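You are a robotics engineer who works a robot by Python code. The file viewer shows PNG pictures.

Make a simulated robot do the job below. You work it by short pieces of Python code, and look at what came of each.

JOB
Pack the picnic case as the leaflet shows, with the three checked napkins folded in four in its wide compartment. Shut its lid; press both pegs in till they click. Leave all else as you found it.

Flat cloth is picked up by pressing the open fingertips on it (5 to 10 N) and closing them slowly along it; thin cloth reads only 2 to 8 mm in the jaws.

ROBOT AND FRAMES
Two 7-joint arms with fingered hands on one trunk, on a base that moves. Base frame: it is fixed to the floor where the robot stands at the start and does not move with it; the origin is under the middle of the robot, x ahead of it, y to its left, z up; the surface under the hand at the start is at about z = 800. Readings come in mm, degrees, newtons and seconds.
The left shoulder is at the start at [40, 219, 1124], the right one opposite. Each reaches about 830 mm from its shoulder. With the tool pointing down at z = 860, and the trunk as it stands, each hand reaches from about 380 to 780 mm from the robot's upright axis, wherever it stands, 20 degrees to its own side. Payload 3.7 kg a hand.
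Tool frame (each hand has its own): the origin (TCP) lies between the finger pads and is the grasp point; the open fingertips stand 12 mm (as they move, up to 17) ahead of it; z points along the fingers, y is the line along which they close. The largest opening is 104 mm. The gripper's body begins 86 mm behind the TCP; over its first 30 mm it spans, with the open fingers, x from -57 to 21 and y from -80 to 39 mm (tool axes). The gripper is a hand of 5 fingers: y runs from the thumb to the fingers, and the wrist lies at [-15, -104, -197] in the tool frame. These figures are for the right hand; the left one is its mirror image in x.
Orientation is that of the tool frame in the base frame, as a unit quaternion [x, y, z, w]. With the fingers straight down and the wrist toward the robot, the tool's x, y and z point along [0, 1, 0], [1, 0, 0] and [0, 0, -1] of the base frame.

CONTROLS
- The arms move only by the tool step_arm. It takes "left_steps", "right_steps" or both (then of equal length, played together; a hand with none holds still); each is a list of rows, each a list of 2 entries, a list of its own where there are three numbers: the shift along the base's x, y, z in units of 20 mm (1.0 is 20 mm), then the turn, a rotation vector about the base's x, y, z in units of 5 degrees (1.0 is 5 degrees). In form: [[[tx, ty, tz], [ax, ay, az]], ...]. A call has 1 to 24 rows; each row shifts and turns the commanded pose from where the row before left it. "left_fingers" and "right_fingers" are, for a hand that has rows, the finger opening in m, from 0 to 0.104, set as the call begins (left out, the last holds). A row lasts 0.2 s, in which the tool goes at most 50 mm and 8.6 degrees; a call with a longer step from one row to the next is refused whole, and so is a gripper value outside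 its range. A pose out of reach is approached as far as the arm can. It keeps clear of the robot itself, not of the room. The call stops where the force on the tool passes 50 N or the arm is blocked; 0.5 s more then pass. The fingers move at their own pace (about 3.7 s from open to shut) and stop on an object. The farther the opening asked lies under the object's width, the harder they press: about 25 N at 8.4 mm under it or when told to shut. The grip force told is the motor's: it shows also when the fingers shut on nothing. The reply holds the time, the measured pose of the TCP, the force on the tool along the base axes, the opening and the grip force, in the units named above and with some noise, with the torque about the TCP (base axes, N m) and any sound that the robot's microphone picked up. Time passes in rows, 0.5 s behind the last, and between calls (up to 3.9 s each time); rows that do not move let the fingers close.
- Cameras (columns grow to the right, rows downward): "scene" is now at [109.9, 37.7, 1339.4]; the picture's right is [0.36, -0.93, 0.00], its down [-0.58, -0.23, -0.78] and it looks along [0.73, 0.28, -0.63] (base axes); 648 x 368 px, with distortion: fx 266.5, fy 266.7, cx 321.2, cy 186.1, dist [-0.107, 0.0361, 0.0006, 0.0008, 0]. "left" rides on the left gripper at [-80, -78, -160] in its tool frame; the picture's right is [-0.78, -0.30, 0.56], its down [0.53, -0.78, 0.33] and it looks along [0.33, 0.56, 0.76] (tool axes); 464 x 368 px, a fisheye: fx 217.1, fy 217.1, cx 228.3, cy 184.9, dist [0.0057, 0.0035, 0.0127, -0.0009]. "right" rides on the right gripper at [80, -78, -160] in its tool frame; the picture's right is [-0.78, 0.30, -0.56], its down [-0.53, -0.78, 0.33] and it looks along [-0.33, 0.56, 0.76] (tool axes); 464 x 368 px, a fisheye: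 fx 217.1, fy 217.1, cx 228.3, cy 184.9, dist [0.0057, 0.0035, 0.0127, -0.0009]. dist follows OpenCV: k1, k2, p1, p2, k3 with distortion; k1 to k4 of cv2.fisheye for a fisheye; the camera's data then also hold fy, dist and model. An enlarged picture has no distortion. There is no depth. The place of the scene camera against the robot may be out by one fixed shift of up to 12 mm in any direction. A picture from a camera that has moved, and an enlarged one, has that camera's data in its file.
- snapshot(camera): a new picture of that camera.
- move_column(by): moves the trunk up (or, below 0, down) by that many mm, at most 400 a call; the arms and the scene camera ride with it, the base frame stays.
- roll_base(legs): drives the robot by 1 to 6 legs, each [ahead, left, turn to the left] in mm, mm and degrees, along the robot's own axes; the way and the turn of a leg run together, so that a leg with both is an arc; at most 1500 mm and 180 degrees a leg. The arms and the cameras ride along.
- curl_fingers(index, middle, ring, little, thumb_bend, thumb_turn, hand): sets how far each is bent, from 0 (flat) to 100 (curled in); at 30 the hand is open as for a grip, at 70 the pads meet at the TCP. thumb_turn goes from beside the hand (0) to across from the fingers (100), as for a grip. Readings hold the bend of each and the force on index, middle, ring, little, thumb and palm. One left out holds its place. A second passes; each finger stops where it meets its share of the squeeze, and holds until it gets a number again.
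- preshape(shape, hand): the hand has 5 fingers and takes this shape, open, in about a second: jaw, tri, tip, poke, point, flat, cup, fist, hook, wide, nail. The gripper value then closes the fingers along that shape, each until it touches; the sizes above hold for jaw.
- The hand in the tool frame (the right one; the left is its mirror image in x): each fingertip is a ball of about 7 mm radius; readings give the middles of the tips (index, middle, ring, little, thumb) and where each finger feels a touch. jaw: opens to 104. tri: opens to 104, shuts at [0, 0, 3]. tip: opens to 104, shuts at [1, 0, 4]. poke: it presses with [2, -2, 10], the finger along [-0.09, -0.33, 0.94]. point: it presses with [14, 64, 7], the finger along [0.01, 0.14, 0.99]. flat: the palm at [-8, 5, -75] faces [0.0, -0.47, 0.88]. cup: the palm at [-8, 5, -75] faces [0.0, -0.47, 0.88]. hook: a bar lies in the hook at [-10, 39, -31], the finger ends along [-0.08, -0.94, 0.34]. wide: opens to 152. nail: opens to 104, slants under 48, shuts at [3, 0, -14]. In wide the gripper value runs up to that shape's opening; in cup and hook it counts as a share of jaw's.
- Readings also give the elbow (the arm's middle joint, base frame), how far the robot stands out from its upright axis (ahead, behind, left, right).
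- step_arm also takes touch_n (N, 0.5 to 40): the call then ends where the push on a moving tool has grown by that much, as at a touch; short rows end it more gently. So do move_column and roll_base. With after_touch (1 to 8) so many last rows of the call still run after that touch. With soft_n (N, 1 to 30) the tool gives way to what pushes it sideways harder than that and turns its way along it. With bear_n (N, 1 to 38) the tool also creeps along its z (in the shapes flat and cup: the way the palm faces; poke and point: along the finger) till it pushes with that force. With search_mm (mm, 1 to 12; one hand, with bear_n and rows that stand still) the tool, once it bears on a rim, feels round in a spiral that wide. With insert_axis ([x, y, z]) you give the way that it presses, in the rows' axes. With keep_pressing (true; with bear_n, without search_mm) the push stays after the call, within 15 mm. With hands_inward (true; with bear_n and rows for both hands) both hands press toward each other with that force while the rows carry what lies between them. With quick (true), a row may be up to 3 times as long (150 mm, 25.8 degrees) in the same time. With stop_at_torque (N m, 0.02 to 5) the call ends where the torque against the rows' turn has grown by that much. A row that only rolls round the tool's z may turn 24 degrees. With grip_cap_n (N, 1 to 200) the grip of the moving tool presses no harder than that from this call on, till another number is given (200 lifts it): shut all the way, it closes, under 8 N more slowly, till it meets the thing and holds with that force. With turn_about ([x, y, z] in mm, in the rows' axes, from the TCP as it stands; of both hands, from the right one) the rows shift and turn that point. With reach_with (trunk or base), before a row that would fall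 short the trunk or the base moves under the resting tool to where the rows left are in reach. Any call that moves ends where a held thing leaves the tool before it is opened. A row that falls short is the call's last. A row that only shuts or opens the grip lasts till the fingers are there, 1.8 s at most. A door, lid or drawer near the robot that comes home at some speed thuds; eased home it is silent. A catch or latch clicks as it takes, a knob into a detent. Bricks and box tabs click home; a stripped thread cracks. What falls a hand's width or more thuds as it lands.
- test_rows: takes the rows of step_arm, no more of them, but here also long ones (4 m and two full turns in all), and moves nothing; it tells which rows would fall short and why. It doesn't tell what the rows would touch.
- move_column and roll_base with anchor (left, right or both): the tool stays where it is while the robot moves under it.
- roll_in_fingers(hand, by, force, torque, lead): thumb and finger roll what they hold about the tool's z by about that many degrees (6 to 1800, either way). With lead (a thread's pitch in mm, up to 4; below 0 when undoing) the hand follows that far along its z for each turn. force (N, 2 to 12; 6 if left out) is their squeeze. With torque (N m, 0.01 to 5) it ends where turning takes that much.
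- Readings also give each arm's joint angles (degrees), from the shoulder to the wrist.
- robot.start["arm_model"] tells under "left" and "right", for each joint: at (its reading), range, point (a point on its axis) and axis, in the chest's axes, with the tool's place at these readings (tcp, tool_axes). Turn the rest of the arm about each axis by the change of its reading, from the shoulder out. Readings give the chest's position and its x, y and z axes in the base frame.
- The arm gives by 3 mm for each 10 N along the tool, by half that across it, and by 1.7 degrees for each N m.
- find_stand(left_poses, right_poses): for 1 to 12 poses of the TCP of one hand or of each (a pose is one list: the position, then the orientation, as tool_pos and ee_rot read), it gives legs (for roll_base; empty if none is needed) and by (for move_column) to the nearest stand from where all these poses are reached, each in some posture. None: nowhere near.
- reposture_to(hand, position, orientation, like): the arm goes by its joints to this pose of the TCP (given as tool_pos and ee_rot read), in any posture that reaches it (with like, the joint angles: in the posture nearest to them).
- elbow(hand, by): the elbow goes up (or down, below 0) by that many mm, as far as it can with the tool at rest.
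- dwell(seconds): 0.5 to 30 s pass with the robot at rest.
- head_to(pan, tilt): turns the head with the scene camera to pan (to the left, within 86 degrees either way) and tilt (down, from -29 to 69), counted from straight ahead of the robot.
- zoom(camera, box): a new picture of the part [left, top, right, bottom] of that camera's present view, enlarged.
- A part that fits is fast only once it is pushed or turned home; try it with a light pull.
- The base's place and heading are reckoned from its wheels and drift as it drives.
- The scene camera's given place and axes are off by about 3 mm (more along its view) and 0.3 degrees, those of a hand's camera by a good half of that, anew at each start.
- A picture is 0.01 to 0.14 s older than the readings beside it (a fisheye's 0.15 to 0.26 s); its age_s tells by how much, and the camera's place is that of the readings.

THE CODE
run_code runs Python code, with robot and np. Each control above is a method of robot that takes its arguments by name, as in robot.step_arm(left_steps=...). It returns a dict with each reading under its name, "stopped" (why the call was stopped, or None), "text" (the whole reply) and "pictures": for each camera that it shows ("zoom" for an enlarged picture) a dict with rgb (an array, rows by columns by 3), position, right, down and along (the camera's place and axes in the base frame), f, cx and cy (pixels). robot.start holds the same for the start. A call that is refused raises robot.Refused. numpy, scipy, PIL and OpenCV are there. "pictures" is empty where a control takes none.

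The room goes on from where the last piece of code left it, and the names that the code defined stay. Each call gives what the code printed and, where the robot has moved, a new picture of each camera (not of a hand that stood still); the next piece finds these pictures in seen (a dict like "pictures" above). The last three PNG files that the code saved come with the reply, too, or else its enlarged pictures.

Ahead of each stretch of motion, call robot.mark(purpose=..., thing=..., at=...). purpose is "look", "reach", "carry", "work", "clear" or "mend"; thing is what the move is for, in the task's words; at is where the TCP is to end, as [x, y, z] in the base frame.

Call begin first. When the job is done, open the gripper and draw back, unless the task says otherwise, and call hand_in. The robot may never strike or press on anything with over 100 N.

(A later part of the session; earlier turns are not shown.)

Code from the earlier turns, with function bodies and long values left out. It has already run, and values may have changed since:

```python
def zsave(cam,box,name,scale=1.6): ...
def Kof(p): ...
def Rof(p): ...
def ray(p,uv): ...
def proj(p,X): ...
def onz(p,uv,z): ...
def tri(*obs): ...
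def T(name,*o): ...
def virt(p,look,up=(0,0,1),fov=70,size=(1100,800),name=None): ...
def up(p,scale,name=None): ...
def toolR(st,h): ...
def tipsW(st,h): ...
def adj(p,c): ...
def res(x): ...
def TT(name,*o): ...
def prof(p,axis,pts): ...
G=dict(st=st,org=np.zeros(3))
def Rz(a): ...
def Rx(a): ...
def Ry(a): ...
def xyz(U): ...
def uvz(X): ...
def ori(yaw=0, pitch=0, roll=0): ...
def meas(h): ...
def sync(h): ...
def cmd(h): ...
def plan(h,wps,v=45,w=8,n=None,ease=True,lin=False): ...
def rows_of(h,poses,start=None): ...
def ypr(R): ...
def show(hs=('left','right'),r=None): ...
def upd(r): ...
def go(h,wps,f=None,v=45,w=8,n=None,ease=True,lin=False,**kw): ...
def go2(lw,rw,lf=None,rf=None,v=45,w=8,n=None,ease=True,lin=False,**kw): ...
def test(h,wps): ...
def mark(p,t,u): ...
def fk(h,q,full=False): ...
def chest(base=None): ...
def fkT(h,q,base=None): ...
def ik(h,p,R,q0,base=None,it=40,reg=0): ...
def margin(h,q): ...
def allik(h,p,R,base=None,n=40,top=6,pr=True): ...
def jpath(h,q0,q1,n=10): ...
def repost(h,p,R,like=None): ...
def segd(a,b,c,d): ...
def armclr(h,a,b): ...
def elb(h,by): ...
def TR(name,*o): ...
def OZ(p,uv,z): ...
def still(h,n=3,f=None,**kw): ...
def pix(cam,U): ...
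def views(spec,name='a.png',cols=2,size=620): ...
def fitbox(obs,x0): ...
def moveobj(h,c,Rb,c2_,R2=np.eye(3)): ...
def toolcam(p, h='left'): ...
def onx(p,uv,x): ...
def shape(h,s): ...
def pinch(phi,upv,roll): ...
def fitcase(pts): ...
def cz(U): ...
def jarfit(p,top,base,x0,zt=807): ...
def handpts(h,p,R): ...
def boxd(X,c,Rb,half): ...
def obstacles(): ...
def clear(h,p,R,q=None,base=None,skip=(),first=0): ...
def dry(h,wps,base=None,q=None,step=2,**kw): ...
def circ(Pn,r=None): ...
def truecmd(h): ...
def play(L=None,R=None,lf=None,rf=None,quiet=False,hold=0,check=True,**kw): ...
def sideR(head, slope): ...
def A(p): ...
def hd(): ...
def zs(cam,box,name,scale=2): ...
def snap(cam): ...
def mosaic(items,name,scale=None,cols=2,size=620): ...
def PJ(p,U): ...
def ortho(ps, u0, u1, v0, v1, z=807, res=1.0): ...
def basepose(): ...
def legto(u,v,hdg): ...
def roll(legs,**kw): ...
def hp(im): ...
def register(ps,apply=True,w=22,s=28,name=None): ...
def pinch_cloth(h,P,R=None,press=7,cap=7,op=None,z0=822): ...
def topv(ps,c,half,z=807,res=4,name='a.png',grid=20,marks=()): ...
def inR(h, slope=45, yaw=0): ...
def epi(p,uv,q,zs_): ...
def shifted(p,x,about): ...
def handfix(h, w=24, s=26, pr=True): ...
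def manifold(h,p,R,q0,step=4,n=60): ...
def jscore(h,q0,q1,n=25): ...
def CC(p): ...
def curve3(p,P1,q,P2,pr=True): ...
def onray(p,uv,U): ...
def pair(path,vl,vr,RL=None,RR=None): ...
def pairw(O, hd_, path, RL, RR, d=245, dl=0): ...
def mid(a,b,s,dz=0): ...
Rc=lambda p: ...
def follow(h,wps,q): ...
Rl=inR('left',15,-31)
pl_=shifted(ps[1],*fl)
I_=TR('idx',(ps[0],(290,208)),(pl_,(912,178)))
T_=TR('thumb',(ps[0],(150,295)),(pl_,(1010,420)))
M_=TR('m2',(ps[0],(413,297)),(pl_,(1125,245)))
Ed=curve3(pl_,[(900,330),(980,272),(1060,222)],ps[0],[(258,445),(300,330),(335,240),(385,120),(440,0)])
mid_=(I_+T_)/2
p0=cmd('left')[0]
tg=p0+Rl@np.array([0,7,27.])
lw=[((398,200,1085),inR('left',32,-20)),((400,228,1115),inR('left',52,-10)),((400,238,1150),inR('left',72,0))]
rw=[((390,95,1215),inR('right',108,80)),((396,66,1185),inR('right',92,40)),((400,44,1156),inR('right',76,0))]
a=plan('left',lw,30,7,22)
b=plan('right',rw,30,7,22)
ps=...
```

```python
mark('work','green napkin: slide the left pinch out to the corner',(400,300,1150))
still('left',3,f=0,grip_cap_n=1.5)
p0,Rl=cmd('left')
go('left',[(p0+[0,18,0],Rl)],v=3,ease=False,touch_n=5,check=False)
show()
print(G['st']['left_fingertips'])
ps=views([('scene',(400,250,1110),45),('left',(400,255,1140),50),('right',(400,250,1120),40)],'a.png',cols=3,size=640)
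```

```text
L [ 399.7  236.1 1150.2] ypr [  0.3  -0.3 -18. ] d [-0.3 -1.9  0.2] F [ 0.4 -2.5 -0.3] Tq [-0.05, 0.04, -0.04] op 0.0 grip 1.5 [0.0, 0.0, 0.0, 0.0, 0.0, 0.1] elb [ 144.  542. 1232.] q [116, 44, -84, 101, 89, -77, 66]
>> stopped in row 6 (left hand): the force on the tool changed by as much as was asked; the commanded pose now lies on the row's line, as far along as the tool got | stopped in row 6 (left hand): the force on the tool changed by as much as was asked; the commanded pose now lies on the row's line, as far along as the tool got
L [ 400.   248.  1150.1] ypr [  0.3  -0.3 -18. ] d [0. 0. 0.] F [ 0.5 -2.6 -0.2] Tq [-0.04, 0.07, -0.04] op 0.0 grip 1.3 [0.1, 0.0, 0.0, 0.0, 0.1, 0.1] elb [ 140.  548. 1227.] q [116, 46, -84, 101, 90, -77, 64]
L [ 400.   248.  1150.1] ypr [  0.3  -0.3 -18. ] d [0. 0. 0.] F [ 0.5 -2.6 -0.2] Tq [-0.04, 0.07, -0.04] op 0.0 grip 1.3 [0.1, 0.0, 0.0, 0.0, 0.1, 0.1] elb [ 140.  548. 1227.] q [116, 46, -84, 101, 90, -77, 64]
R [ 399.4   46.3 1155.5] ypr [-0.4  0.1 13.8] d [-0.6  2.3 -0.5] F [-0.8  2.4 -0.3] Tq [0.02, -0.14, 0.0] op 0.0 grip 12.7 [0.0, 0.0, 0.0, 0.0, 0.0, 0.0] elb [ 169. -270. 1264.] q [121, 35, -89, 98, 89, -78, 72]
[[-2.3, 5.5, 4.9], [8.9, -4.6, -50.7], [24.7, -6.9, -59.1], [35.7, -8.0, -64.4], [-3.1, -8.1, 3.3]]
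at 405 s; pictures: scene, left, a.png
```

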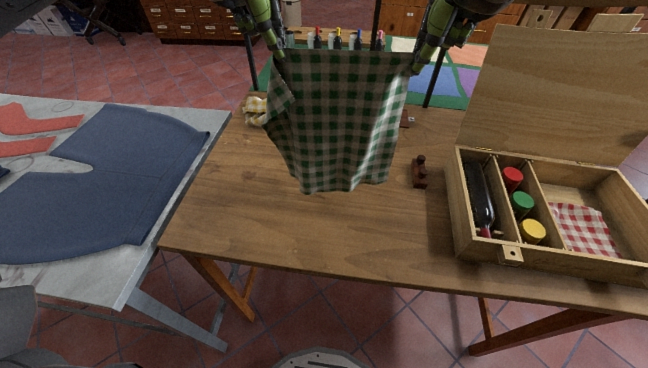

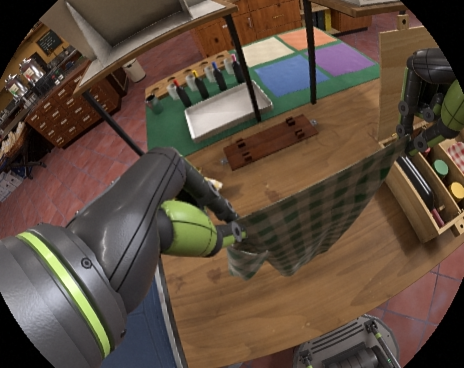

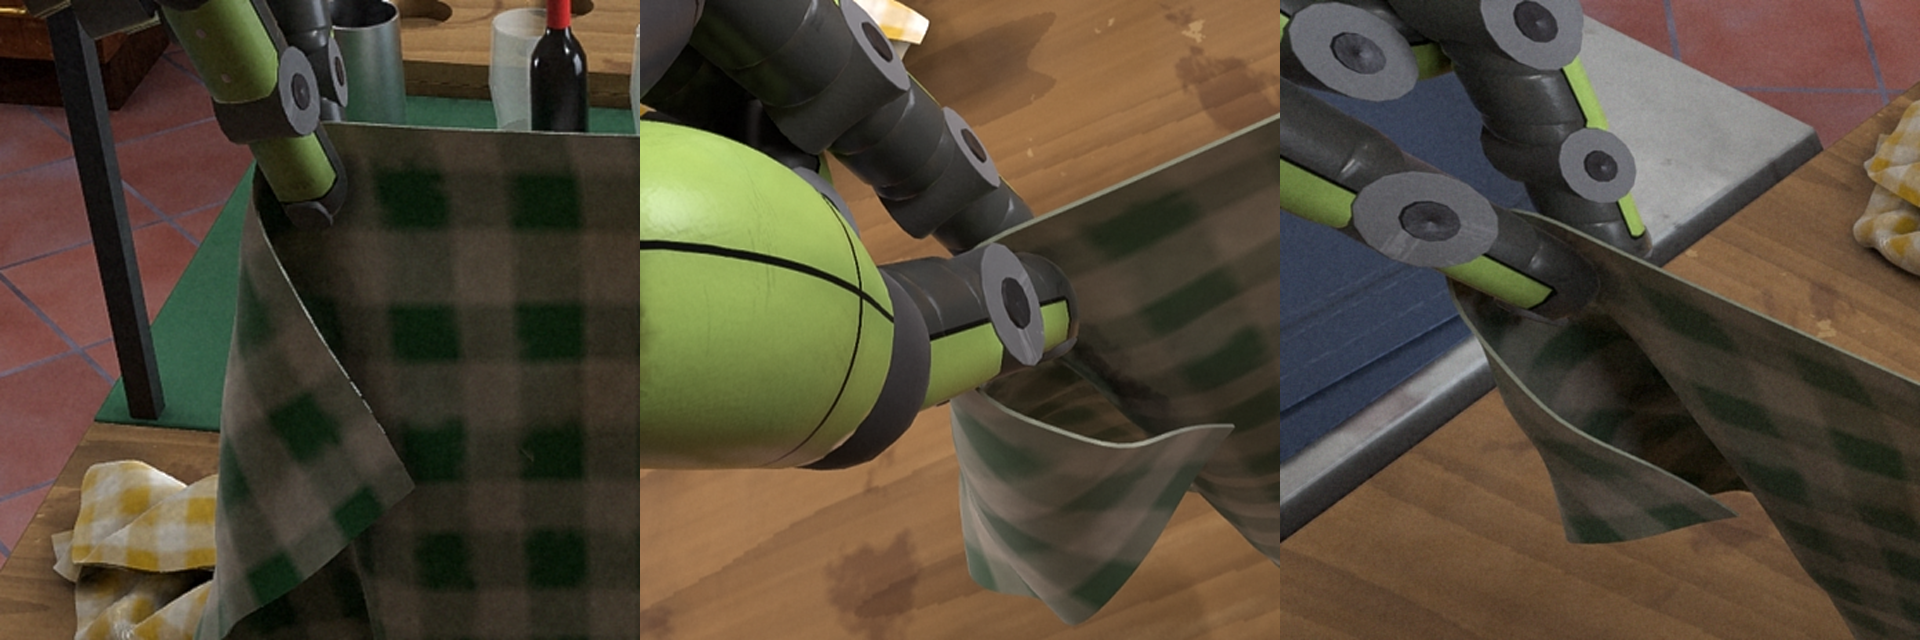

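```python
p0,Rl=cmd('left')
go('left',[(p0+[0,42,0],Rl)],v=4,ease=False,touch_n=9,check=False,f=0,grip_cap_n=1)
show(['right'])
print(G['st']['left_fingertips'],G['st']['right_fingertips'])
ps=views([('scene',(400,280,1110),45),('left',(400,290,1140),50),('scene',(400,50,1130),35)],'a.png',cols=3,size=640)
```

```text
L [ 399.   286.8 1150.4] ypr [ -0.   -0.3 -18.3] d [-1.  -3.1  0.3] F [  0.1 -10.1  -0.4] Tq [-0.09, 0.0, -0.01] op 0.0 grip 0.9 [0.1, 0.2, 0.0, 0.1, 0.0, 0.0] elb [ 122.  569. 1215.] q [115, 51, -83, 101, 91, -77, 58]
R [ 398.5   49.6 1155.7] ypr [-0.1  0.2 13.9] d [-1.5  5.6 -0.3] F [-0.6  9.6  0.4] Tq [0.05, -0.06, 0.0] op 0.0 grip 12.4 [0.1, 0.1, 0.0, 0.0, 0.1, 0.0] elb [ 170. -269. 1265.] q [121, 35, -89, 98, 89, -78, 72]
[[-2.3, 5.5, 4.9], [9.1, -4.2, -50.2], [24.1, -6.2, -58.6], [36.6, -7.6, -64.0], [-2.2, -6.6, 4.4]] [[2.2, 3.1, 4.0], [-8.3, -2.1, -59.4], [-24.8, -3.8, -66.8], [-36.7, -6.3, -69.7], [-0.5, -7.1, 3.8]]
at 410 s; pictures: scene, left, a.png
```

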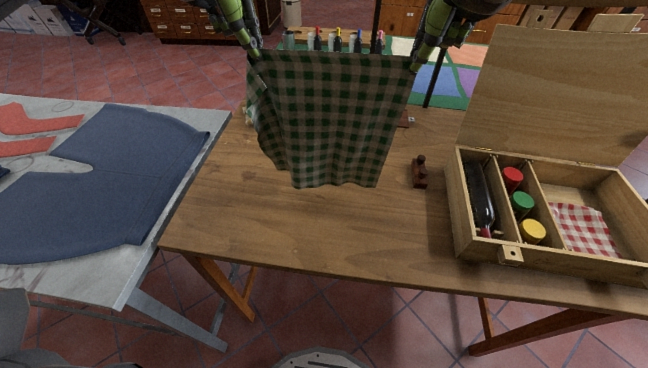

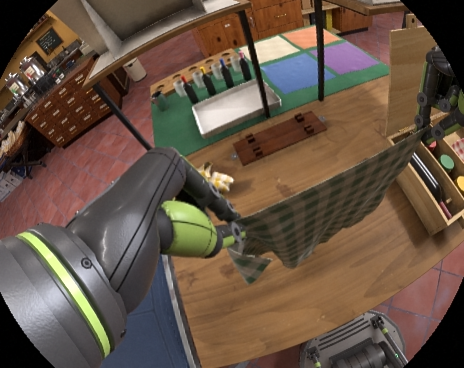

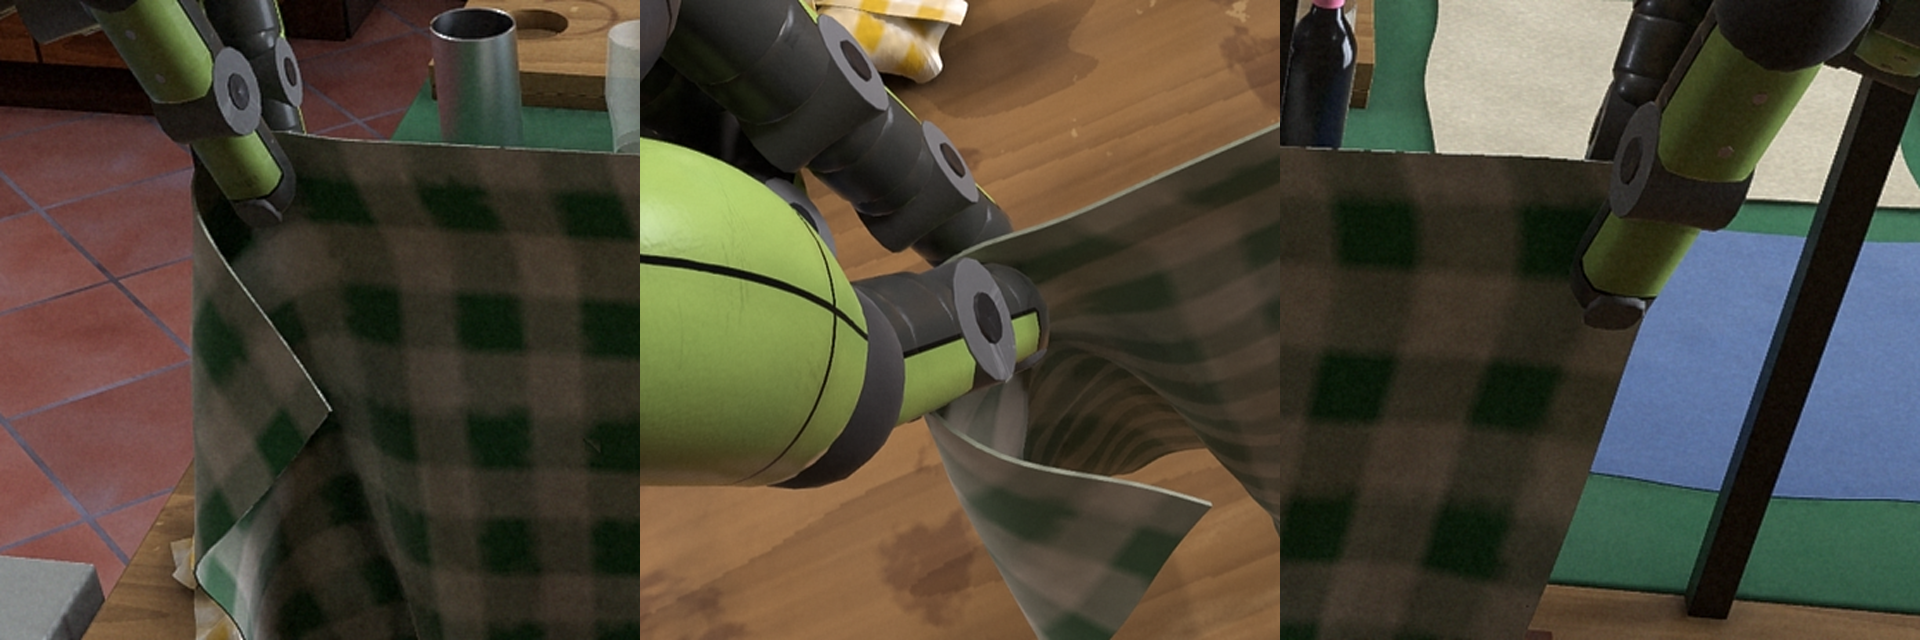

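```python
def Ften(): 
    return -(np.array(G['st']['left_force'])@G['RT'])[1] if 'left_force' in G['st'] else None
print([k for k in G['st'] if 'left' in k])
for i in range(3):
    p0,Rl=cmd('left')
    r=go('left',[(p0+[0,9,0],Rl)],v=3,ease=False,touch_n=6,check=False)
    if r['stopped']: break
show(['right'])
ps=views([('scene',(400,290,1110),45),('left',(400,305,1140),50),('scene',(400,50,1130),35)],'a.png',cols=3,size=640)
```

```text
['left_tool_pos', 'left_ee_rot', 'left_force', 'left_wrist_torque', 'left_opening', 'left_finger_force', 'left_shape', 'left_bend', 'left_finger forces', 'left_fingertips', 'left_joint angles', 'left_elbow', 'trunk travel left (down, up)', "left joints allow a turn about the tool's z of", 'left_mean force', 'left_touch', 'stopped in row 4 (left hand)', 'stopped in row 18 (left hand)', 'stopped in row 12 (left hand)', 'stopped in row 10 (left hand)', 'left hand out of reach, approached as far as the arm can', 'stopped in row 5 (left hand)', 'stopped in row 6 (left hand)']
L [ 399.5  298.5 1150.4] ypr [  0.1  -0.3 -18.1] d [-0.5 -0.4  0.3] F [ 0.4 -5.6 -0.5] Tq [-0.03, 0.03, -0.02] op 0.0 grip 0.8 [0.0, 0.1, 0.0, 0.0, 0.0, 0.0] elb [ 117.  574. 1213.] q [115, 53, -82, 100, 92, -78, 57]
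>> stopped in row 3 (left hand): the force on the tool changed by as much as was asked; the commanded pose now lies on the row's line, as far along as the tool got | stopped in row 3 (left hand): the force on the tool changed by as much as was asked; the commanded pose now lies on the row's line, as far along as the tool got
L [ 399.5  302.7 1149.7] ypr [  0.1  -0.3 -18.1] d [0. 0. 0.] F [ 0.4 -5.4 -0.2] Tq [-0.04, 0.06, -0.03] op 0.0 grip 1.2 [0.0, 0.0, 0.0, 0.0, 0.1, 0.0] elb [ 116.  575. 1211.] q [114, 53, -82, 100, 92, -78, 56]
R [ 398.6   51.3 1155.6] ypr [-0.1  0.1 14.1] d [-1.4  7.3 -0.4] F [-0.5  5.1  0. ] Tq [0.04, -0.08, 0.01] op 0.0 grip 12.7 [0.1, 0.0, 0.0, 0.0, 0.1, 0.1] elb [ 171. -267. 1265.] q [121, 34, -89, 98, 89, -78, 73]
at 414 s; pictures: scene, left, a.png
```

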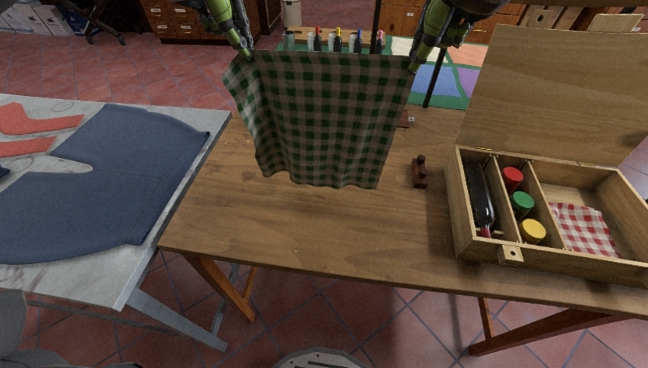

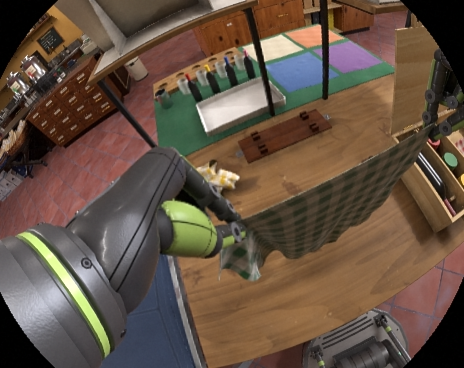

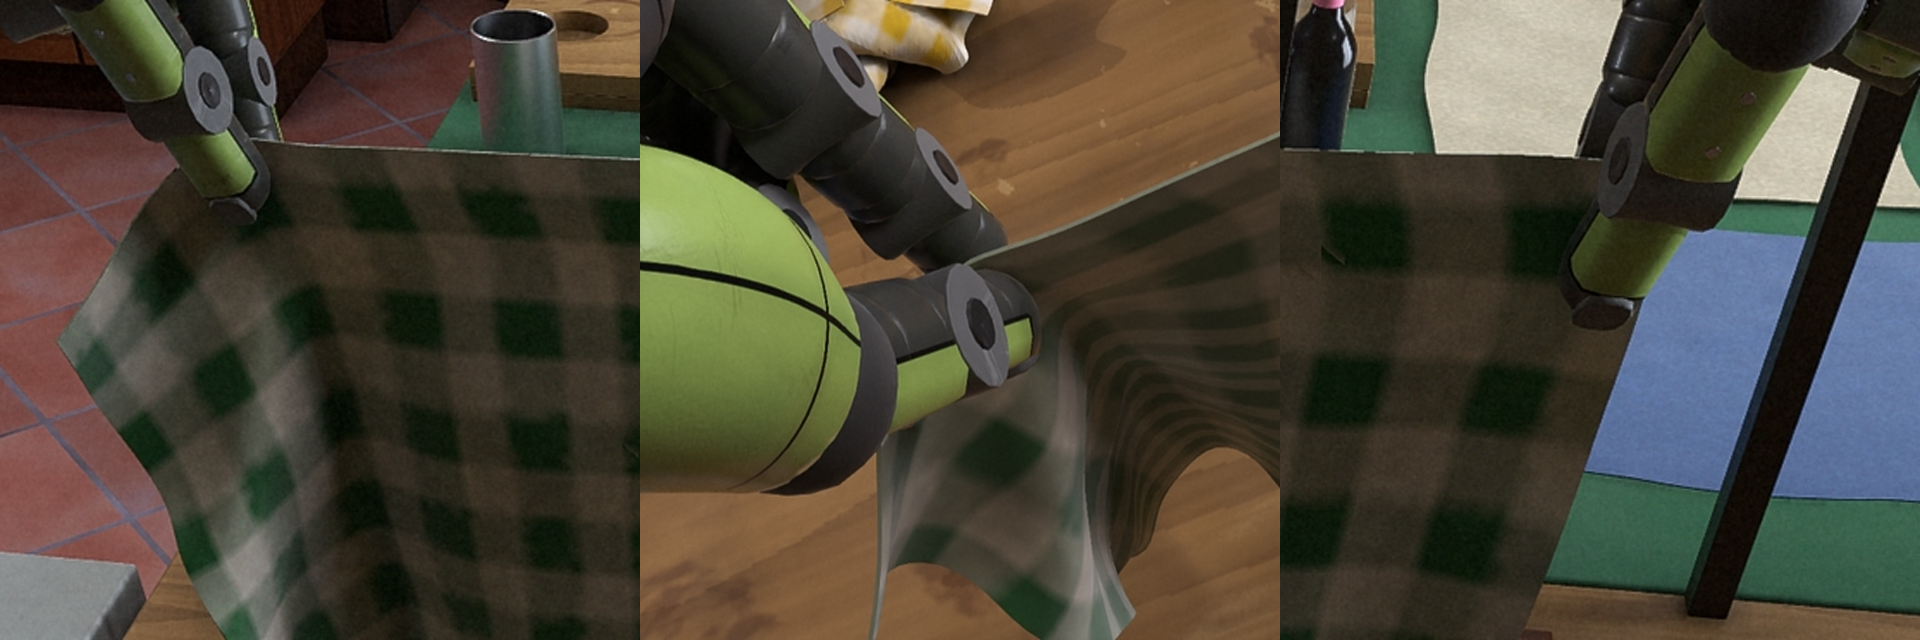

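```python
sync('right')
p0,Rl=cmd('left')
r=go('left',[(p0+[0,31,0],Rl)],v=3,ease=False,touch_n=9,check=False)
show(['right'])
ps=views([('scene',(400,320,1110),45),('left',(400,335,1140),50),('scene',(400,180,1020),120)],'a.png',cols=3,size=640)
```

```text
>> stopped in row 7 (left hand): the force on the tool changed by as much as was asked; the commanded pose now lies on the row's line, as far along as the tool got | stopped in row 7 (left hand): the force on the tool changed by as much as was asked; the commanded pose now lies on the row's line, as far along as the tool got
L [ 399.5  311.4 1150.4] ypr [ -0.2  -0.3 -18.5] d [0. 0. 0.] F [ 0.5 -5.2 -0.6] Tq [-0.06, 0.06, -0.04] op 0.0 grip 1.3 [0.0, 0.0, 0.0, 0.1, 0.1, 0.1] elb [ 112.  580. 1207.] q [114, 54, -81, 100, 92, -78, 54]
R [ 397.7   55.4 1155.6] ypr [ 0.2  0.2 14.4] d [-0.9  4.1  0. ] F [-0.8  5.1  0.4] Tq [0.04, -0.1, -0.01] op 0.0 grip 12.8 [0.1, 0.1, 0.0, 0.0, 0.0, 0.0] elb [ 172. -265. 1265.] q [121, 34, -89, 98, 89, -78, 73]
at 417 s; pictures: scene, right, left, a.png
```

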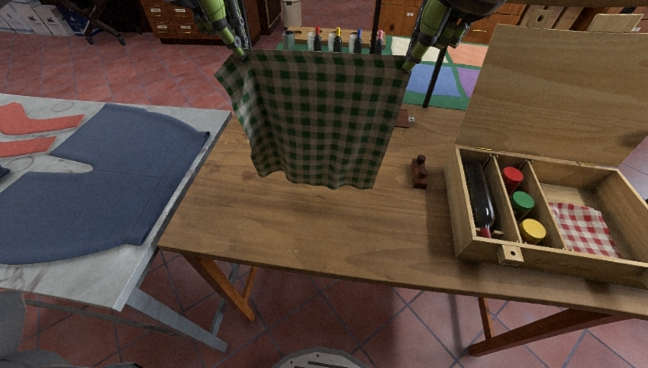

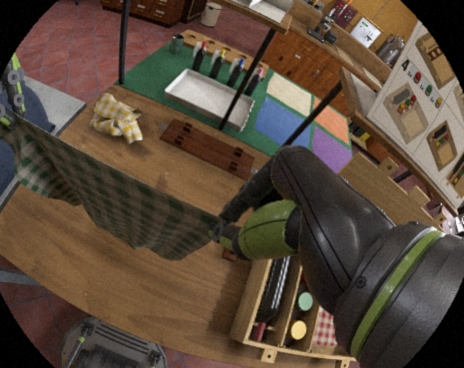

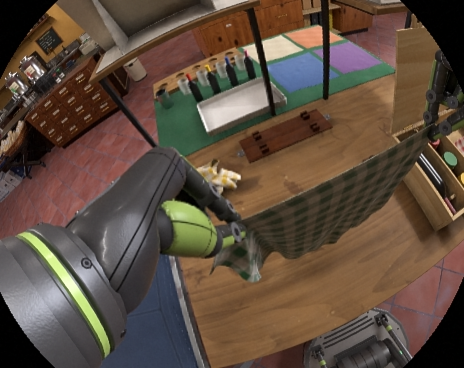

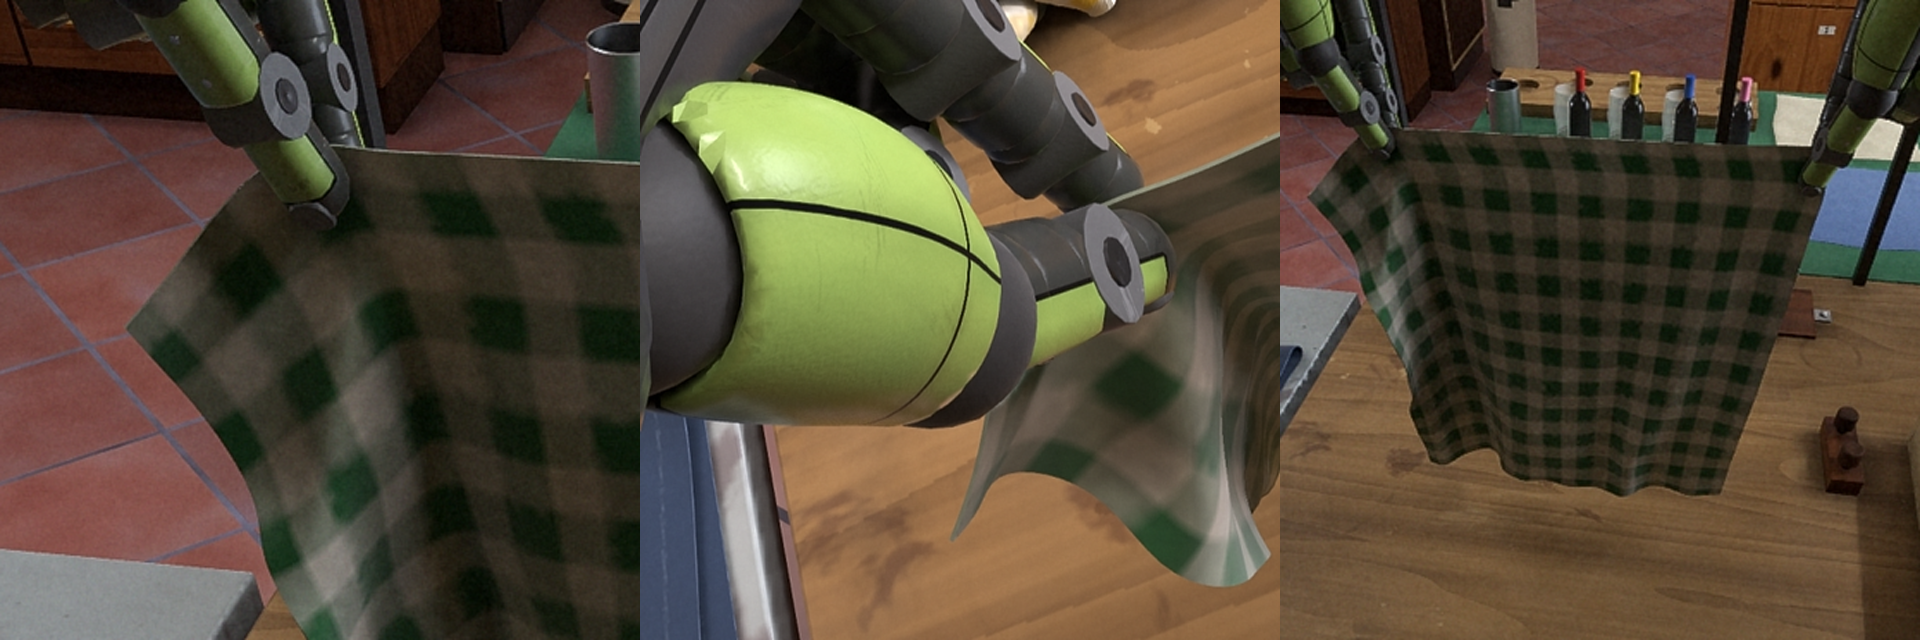

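```python
sync('right')
p0,Rl=cmd('left')
r=go('left',[(p0+[0,18,0],Rl)],v=3,ease=False,check=False,hold=2)
show(['right'])
ps=views([('scene',(400,320,1110),45),('left',(400,335,1140),50),('scene',(400,180,1020),120)],'a.png',cols=3,size=640)
```

```text
L [ 399.   323.9 1150.4] ypr [ -0.1  -0.3 -18.5] d [-0.5 -5.5  0. ] F [  0.3 -18.3  -0.5] Tq [-0.09, 0.05, -0.02] op 0.0 grip 0.6 [0.1, 0.1, 0.1, 0.0, 0.0, 0.0] elb [ 106.  584. 1204.] q [114, 56, -81, 100, 93, -78, 53]
R [ 396.6   61.  1156. ] ypr [ 0.4  0.1 14.8] d [-1.2  5.6  0.4] F [-0.5 17.7  0.3] Tq [0.11, -0.07, 0.0] op 0.0 grip 13.1 [0.1, 0.0, 0.0, 0.0, 0.1, 0.1] elb [ 173. -264. 1265.] q [121, 34, -89, 98, 89, -78, 74]
at 421 s; pictures: scene, right, left, a.png
```

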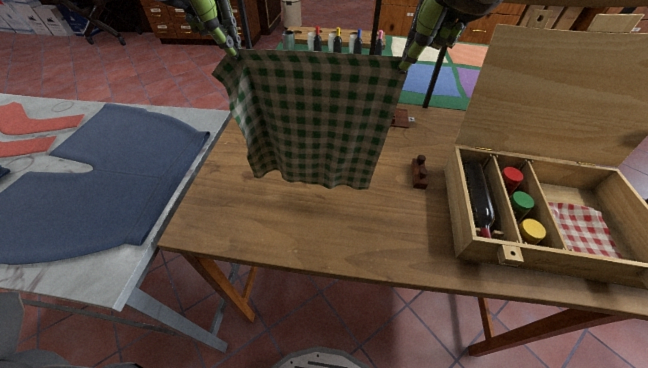

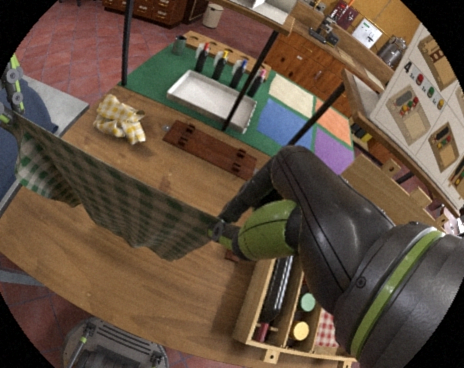

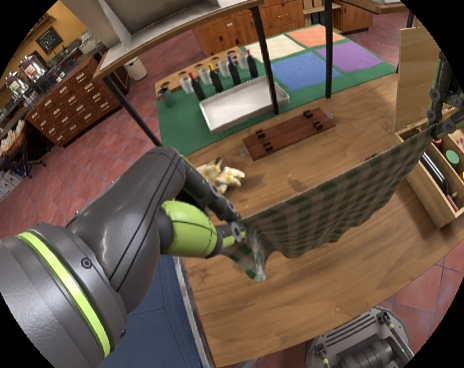

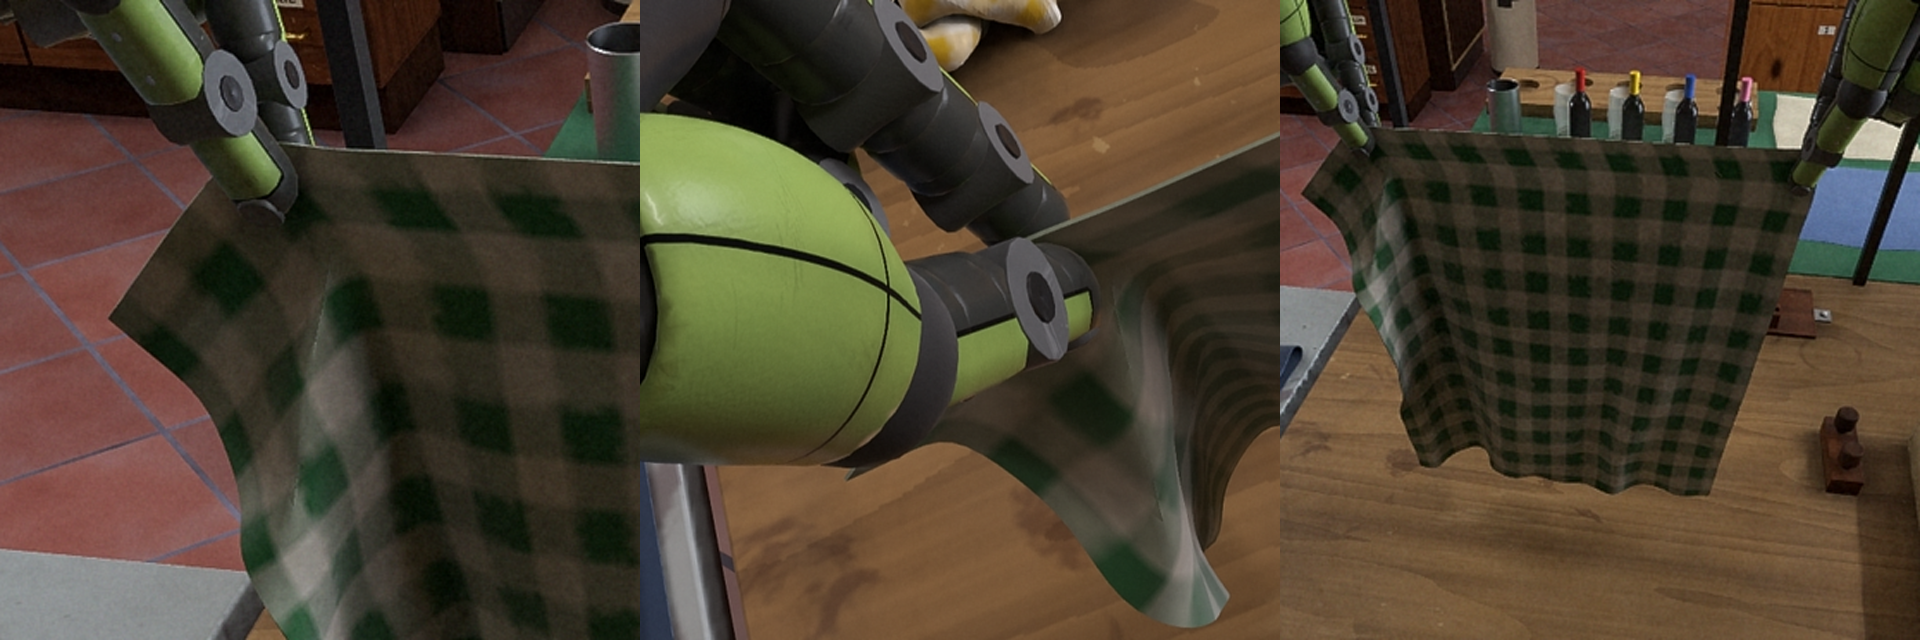

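```python
mark('work','green napkin: ease the held edge',(400,290,1150))
p0,Rl=cmd('left'); pr0,Rr=cmd('right')
go2([((400,292,1150),inR('left',80,0))],[((400,46,1156),inR('right',76,0))],v=8,w=3,lf=0,rf=0,grip_cap_n=11,hold=3)
print(G['st']['left_fingertips'],G['st']['right_fingertips'])
ps=views([('scene',(400,180,1020),120),('left',(400,230,1000),110),('right',(400,180,1000),110)],'a.png',cols=3,size=640)
```

```text
L [ 400.6  293.8 1149.6] ypr [ 0.6 -0.2 -9.8] d [ 0.6  1.8 -0.4] F [ 0.4  0.1 -0.3] Tq [-0.01, 0.05, -0.02] op 0.0 grip 10.7 [0.0, 0.0, 0.0, 0.0, 0.0, 0.0] elb [ 133.  556. 1225.] q [116, 48, -83, 100, 87, -84, 57]
R [ 399.4   44.6 1155.8] ypr [ 0.1  0.1 14. ] d [-0.6 -1.4 -0.2] F [-0.7 -0.6  0.4] Tq [0.05, -0.07, 0.04] op 0.0 grip 10.7 [0.1, 0.1, 0.0, 0.0, 0.1, 0.0] elb [ 169. -272. 1262.] q [121, 35, -89, 98, 89, -78, 72]
[[-3.2, 4.9, 5.1], [8.8, -1.8, -59.4], [25.2, -3.7, -66.5], [37.1, -5.2, -69.7], [-5.4, -6.3, 3.3]] [[2.7, 4.3, 3.8], [-8.3, -2.1, -59.4], [-24.8, -3.8, -66.8], [-36.7, -6.3, -69.7], [5.0, -6.1, 3.3]]
at 422 s; pictures: scene, right, left, a.png
```

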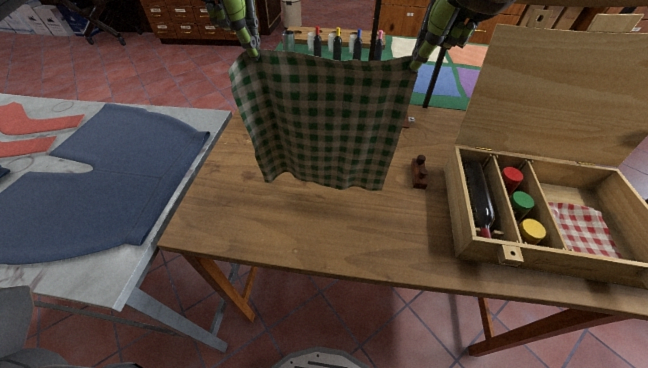

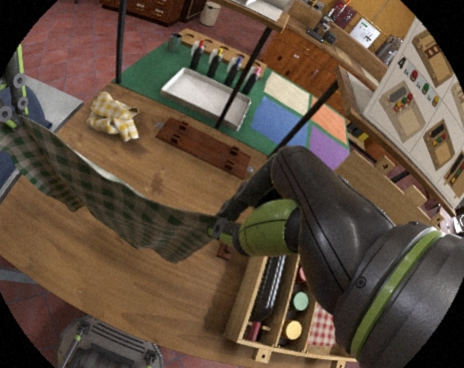

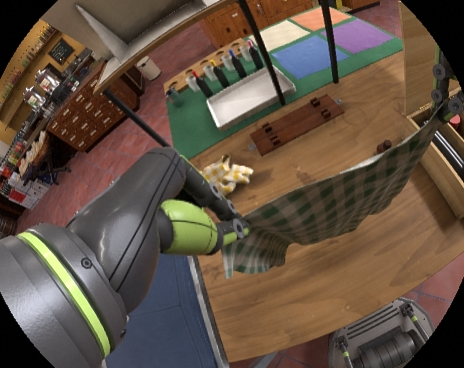

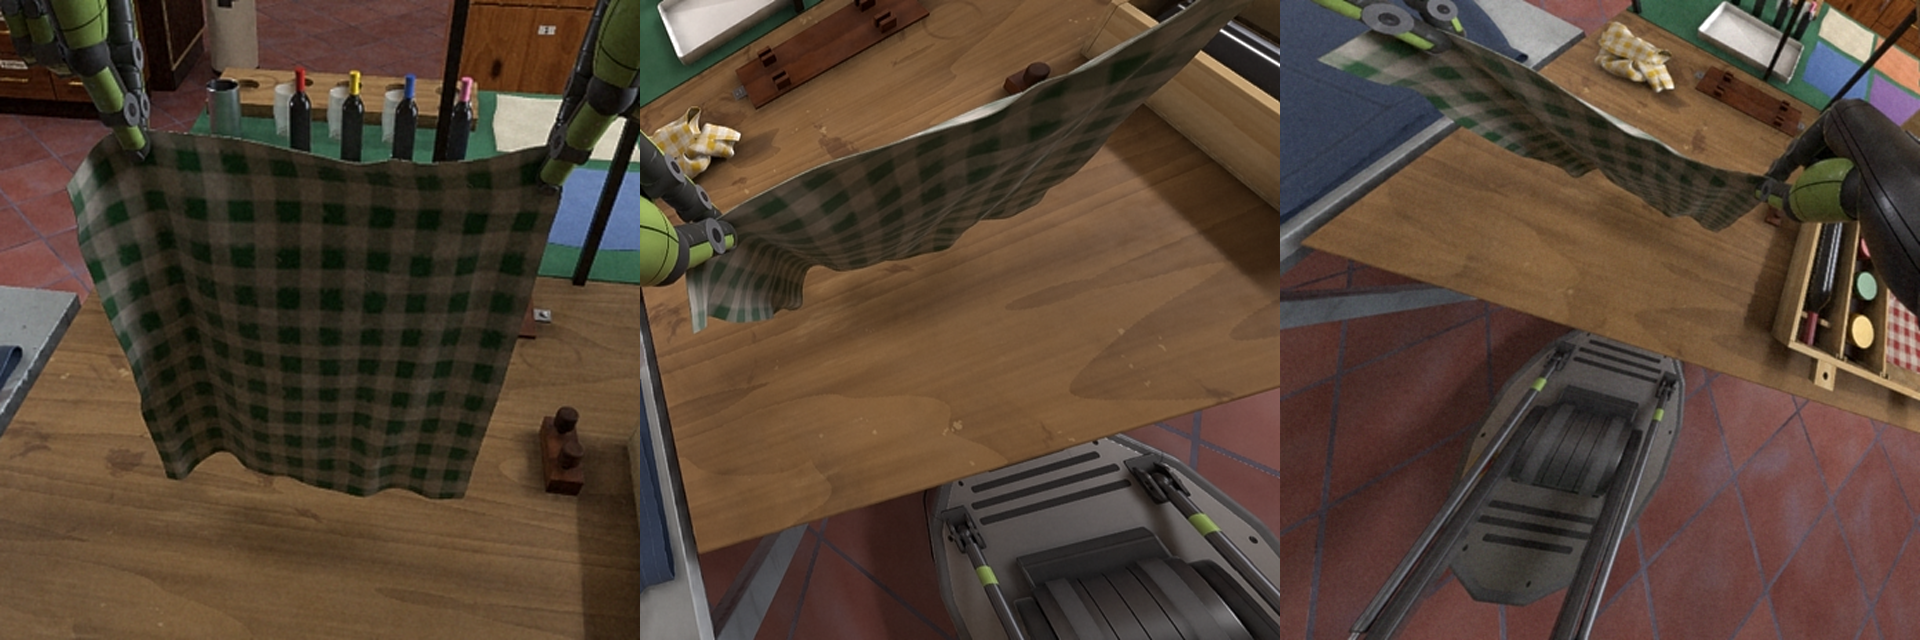

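```python
RLg=ori(-32,0,-8); RRg=inR('right',78,0)
lw,rw=pairw((455,150),-15,[(0,1125,0)],RLg,RRg,d=254)
lw=[(lw[0][0]+[0,0,-4],lw[0][1])]; rw=[(rw[0][0]+[0,0,2],rw[0][1])]
mark('work','green napkin: line it up for the first fold',(455,150,1125))
go2(lw,rw,v=14,w=5,hold=4)
ps=views([('scene',(455,170,990),105),('left',(455,230,980),100),('right',(455,180,980),100)],'a.png',cols=3,size=640)
```

```text
L [ 488.3  273.5 1120.6] ypr [-46.4   0.2  -8. ] d [ 0.5  0.9 -0.4] F [ 0.1 -1.2 -0.3] Tq [-0.06, 0.07, -0.03] op 0.0 grip 11.3 [0.1, 0.0, 0.0, 0.0, 0.0, 0.0] elb [ 200.  487. 1193.] q [103, 32, -75, 60, 106, -81, -13]
R [ 422.1   26.5 1127.2] ypr [-14.9  -0.1  12.1] d [ 0.  -0.8  0.2] F [-0.1  1.   0.2] Tq [0.06, -0.07, 0.05] op 0.0 grip 10.8 [0.0, 0.0, 0.0, 0.1, 0.0, 0.0] elb [ 177. -260. 1263.] q [120, 33, -93, 98, 82, -83, 86]
at 426 s; pictures: scene, right, left, a.png
```

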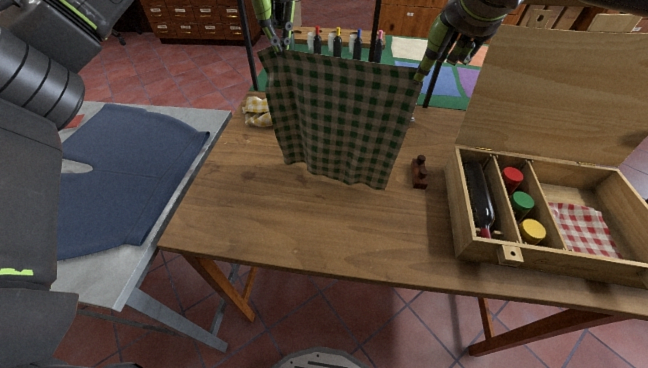

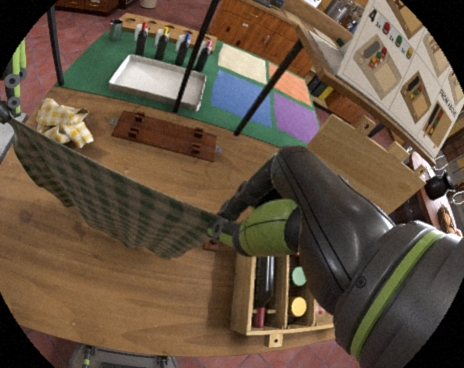

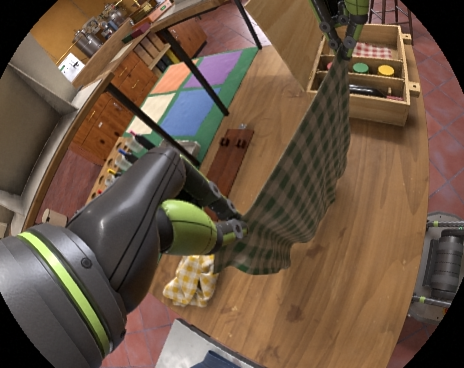

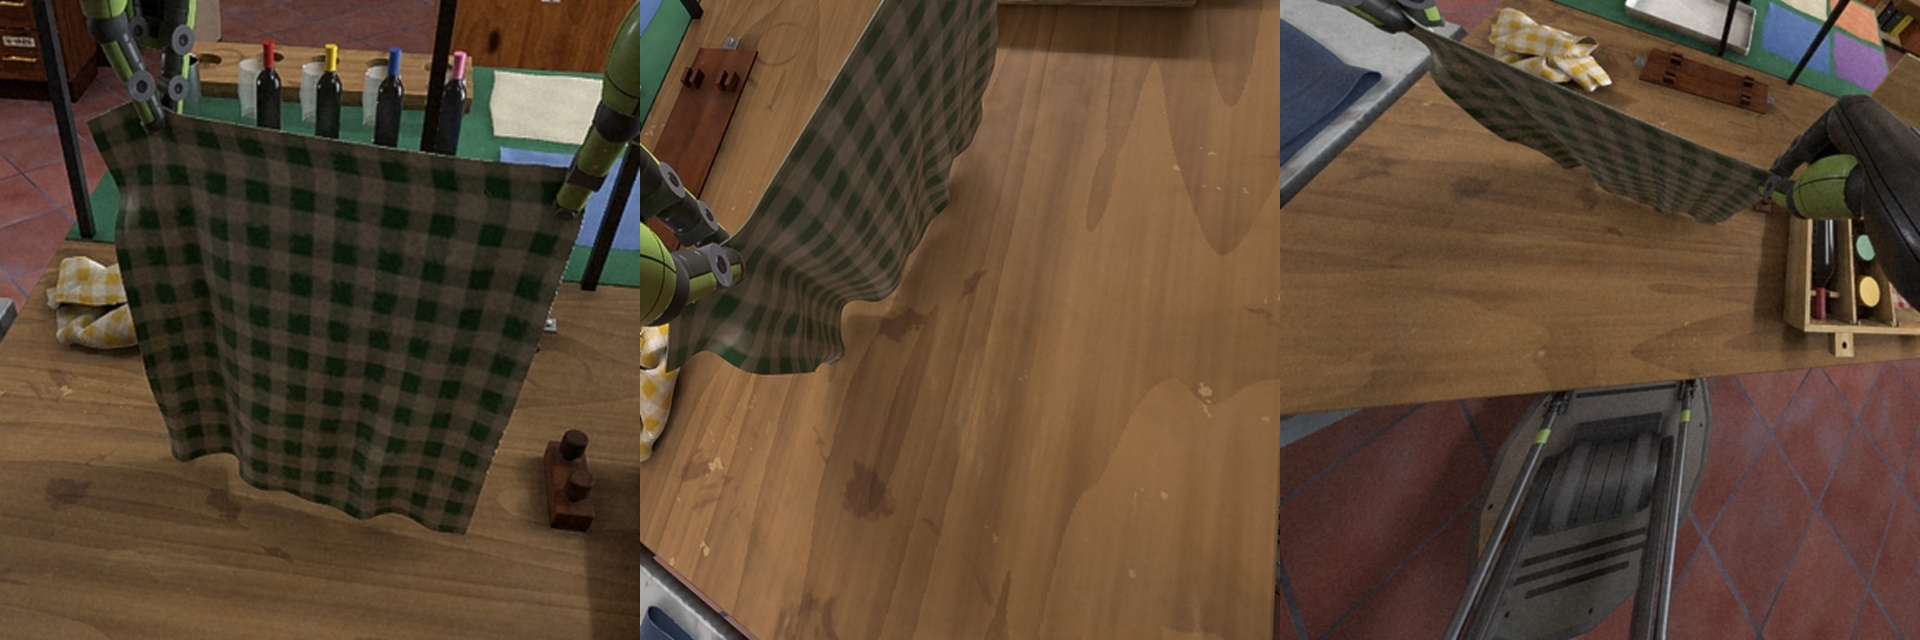

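```python
path=[(-10,1102,0),(-62,1046,3),(-166,931,10)]
lw,rw=pairw((455,150),-15,path,RLg,RRg,d=253)
lw=[(p+[0,0,-3],R) for p,R in lw]
test('left',lw);test('right',rw)
mark('work','green napkin: lay the lower half for the first fold',(295,193,930))
go2(lw,rw,v=20,w=5,hold=2)
ps=views([('left',(400,200,820),130),('right',(400,140,820),130),('scene',(380,180,830),80)],'a.png',cols=3,size=600)
pz=zs('scene',[150,90,450,300],None)
topv([pz],(380,180),190,z=808,res=2.4,name='b.png')
```

```text
left every row is in reach
left fingertips at the last pose, as now bent (base frame): [[190.0, 415.0, 922.0], [202.0, 438.0, 982.0], [208.0, 454.0, 986.0], [213.0, 465.0, 987.0], [179.0, 419.0, 925.0]]
right every row is in reach
right fingertips at the last pose, as now bent (base frame): [[217.0, 172.0, 928.0], [224.0, 148.0, 987.0], [225.0, 129.0, 991.0], [225.0, 117.0, 992.0], [207.0, 173.0, 930.0]]
L [327.8 316.6 927.2] ypr [-44.8  -8.5 -13. ] d [ 0.4  1.5 -0.8] F [ 0.6 -1.  -0.4] Tq [0.01, 0.13, -0.05] op 0.0 grip 10.6 [0.1, 0.1, 0.1, 0.0, 0.1, 0.0] elb [  96.  603. 1110.] q [85, 62, -82, 108, 101, -66, 1]
R [262.8  70.  931.3] ypr [-17.2 -10.2  11.4] d [ 0.9 -0.7  0.3] F [-0.4  0.3  0.2] Tq [0.08, -0.1, 0.03] op 0.0 grip 11.0 [0.0, 0.0, 0.0, 0.0, 0.0, 0.0] elb [ 208. -251. 1201.] q [107, 31, -103, 133, 68, -81, 126]
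at 432 s; pictures: scene, right, left, a.png, b.png
```

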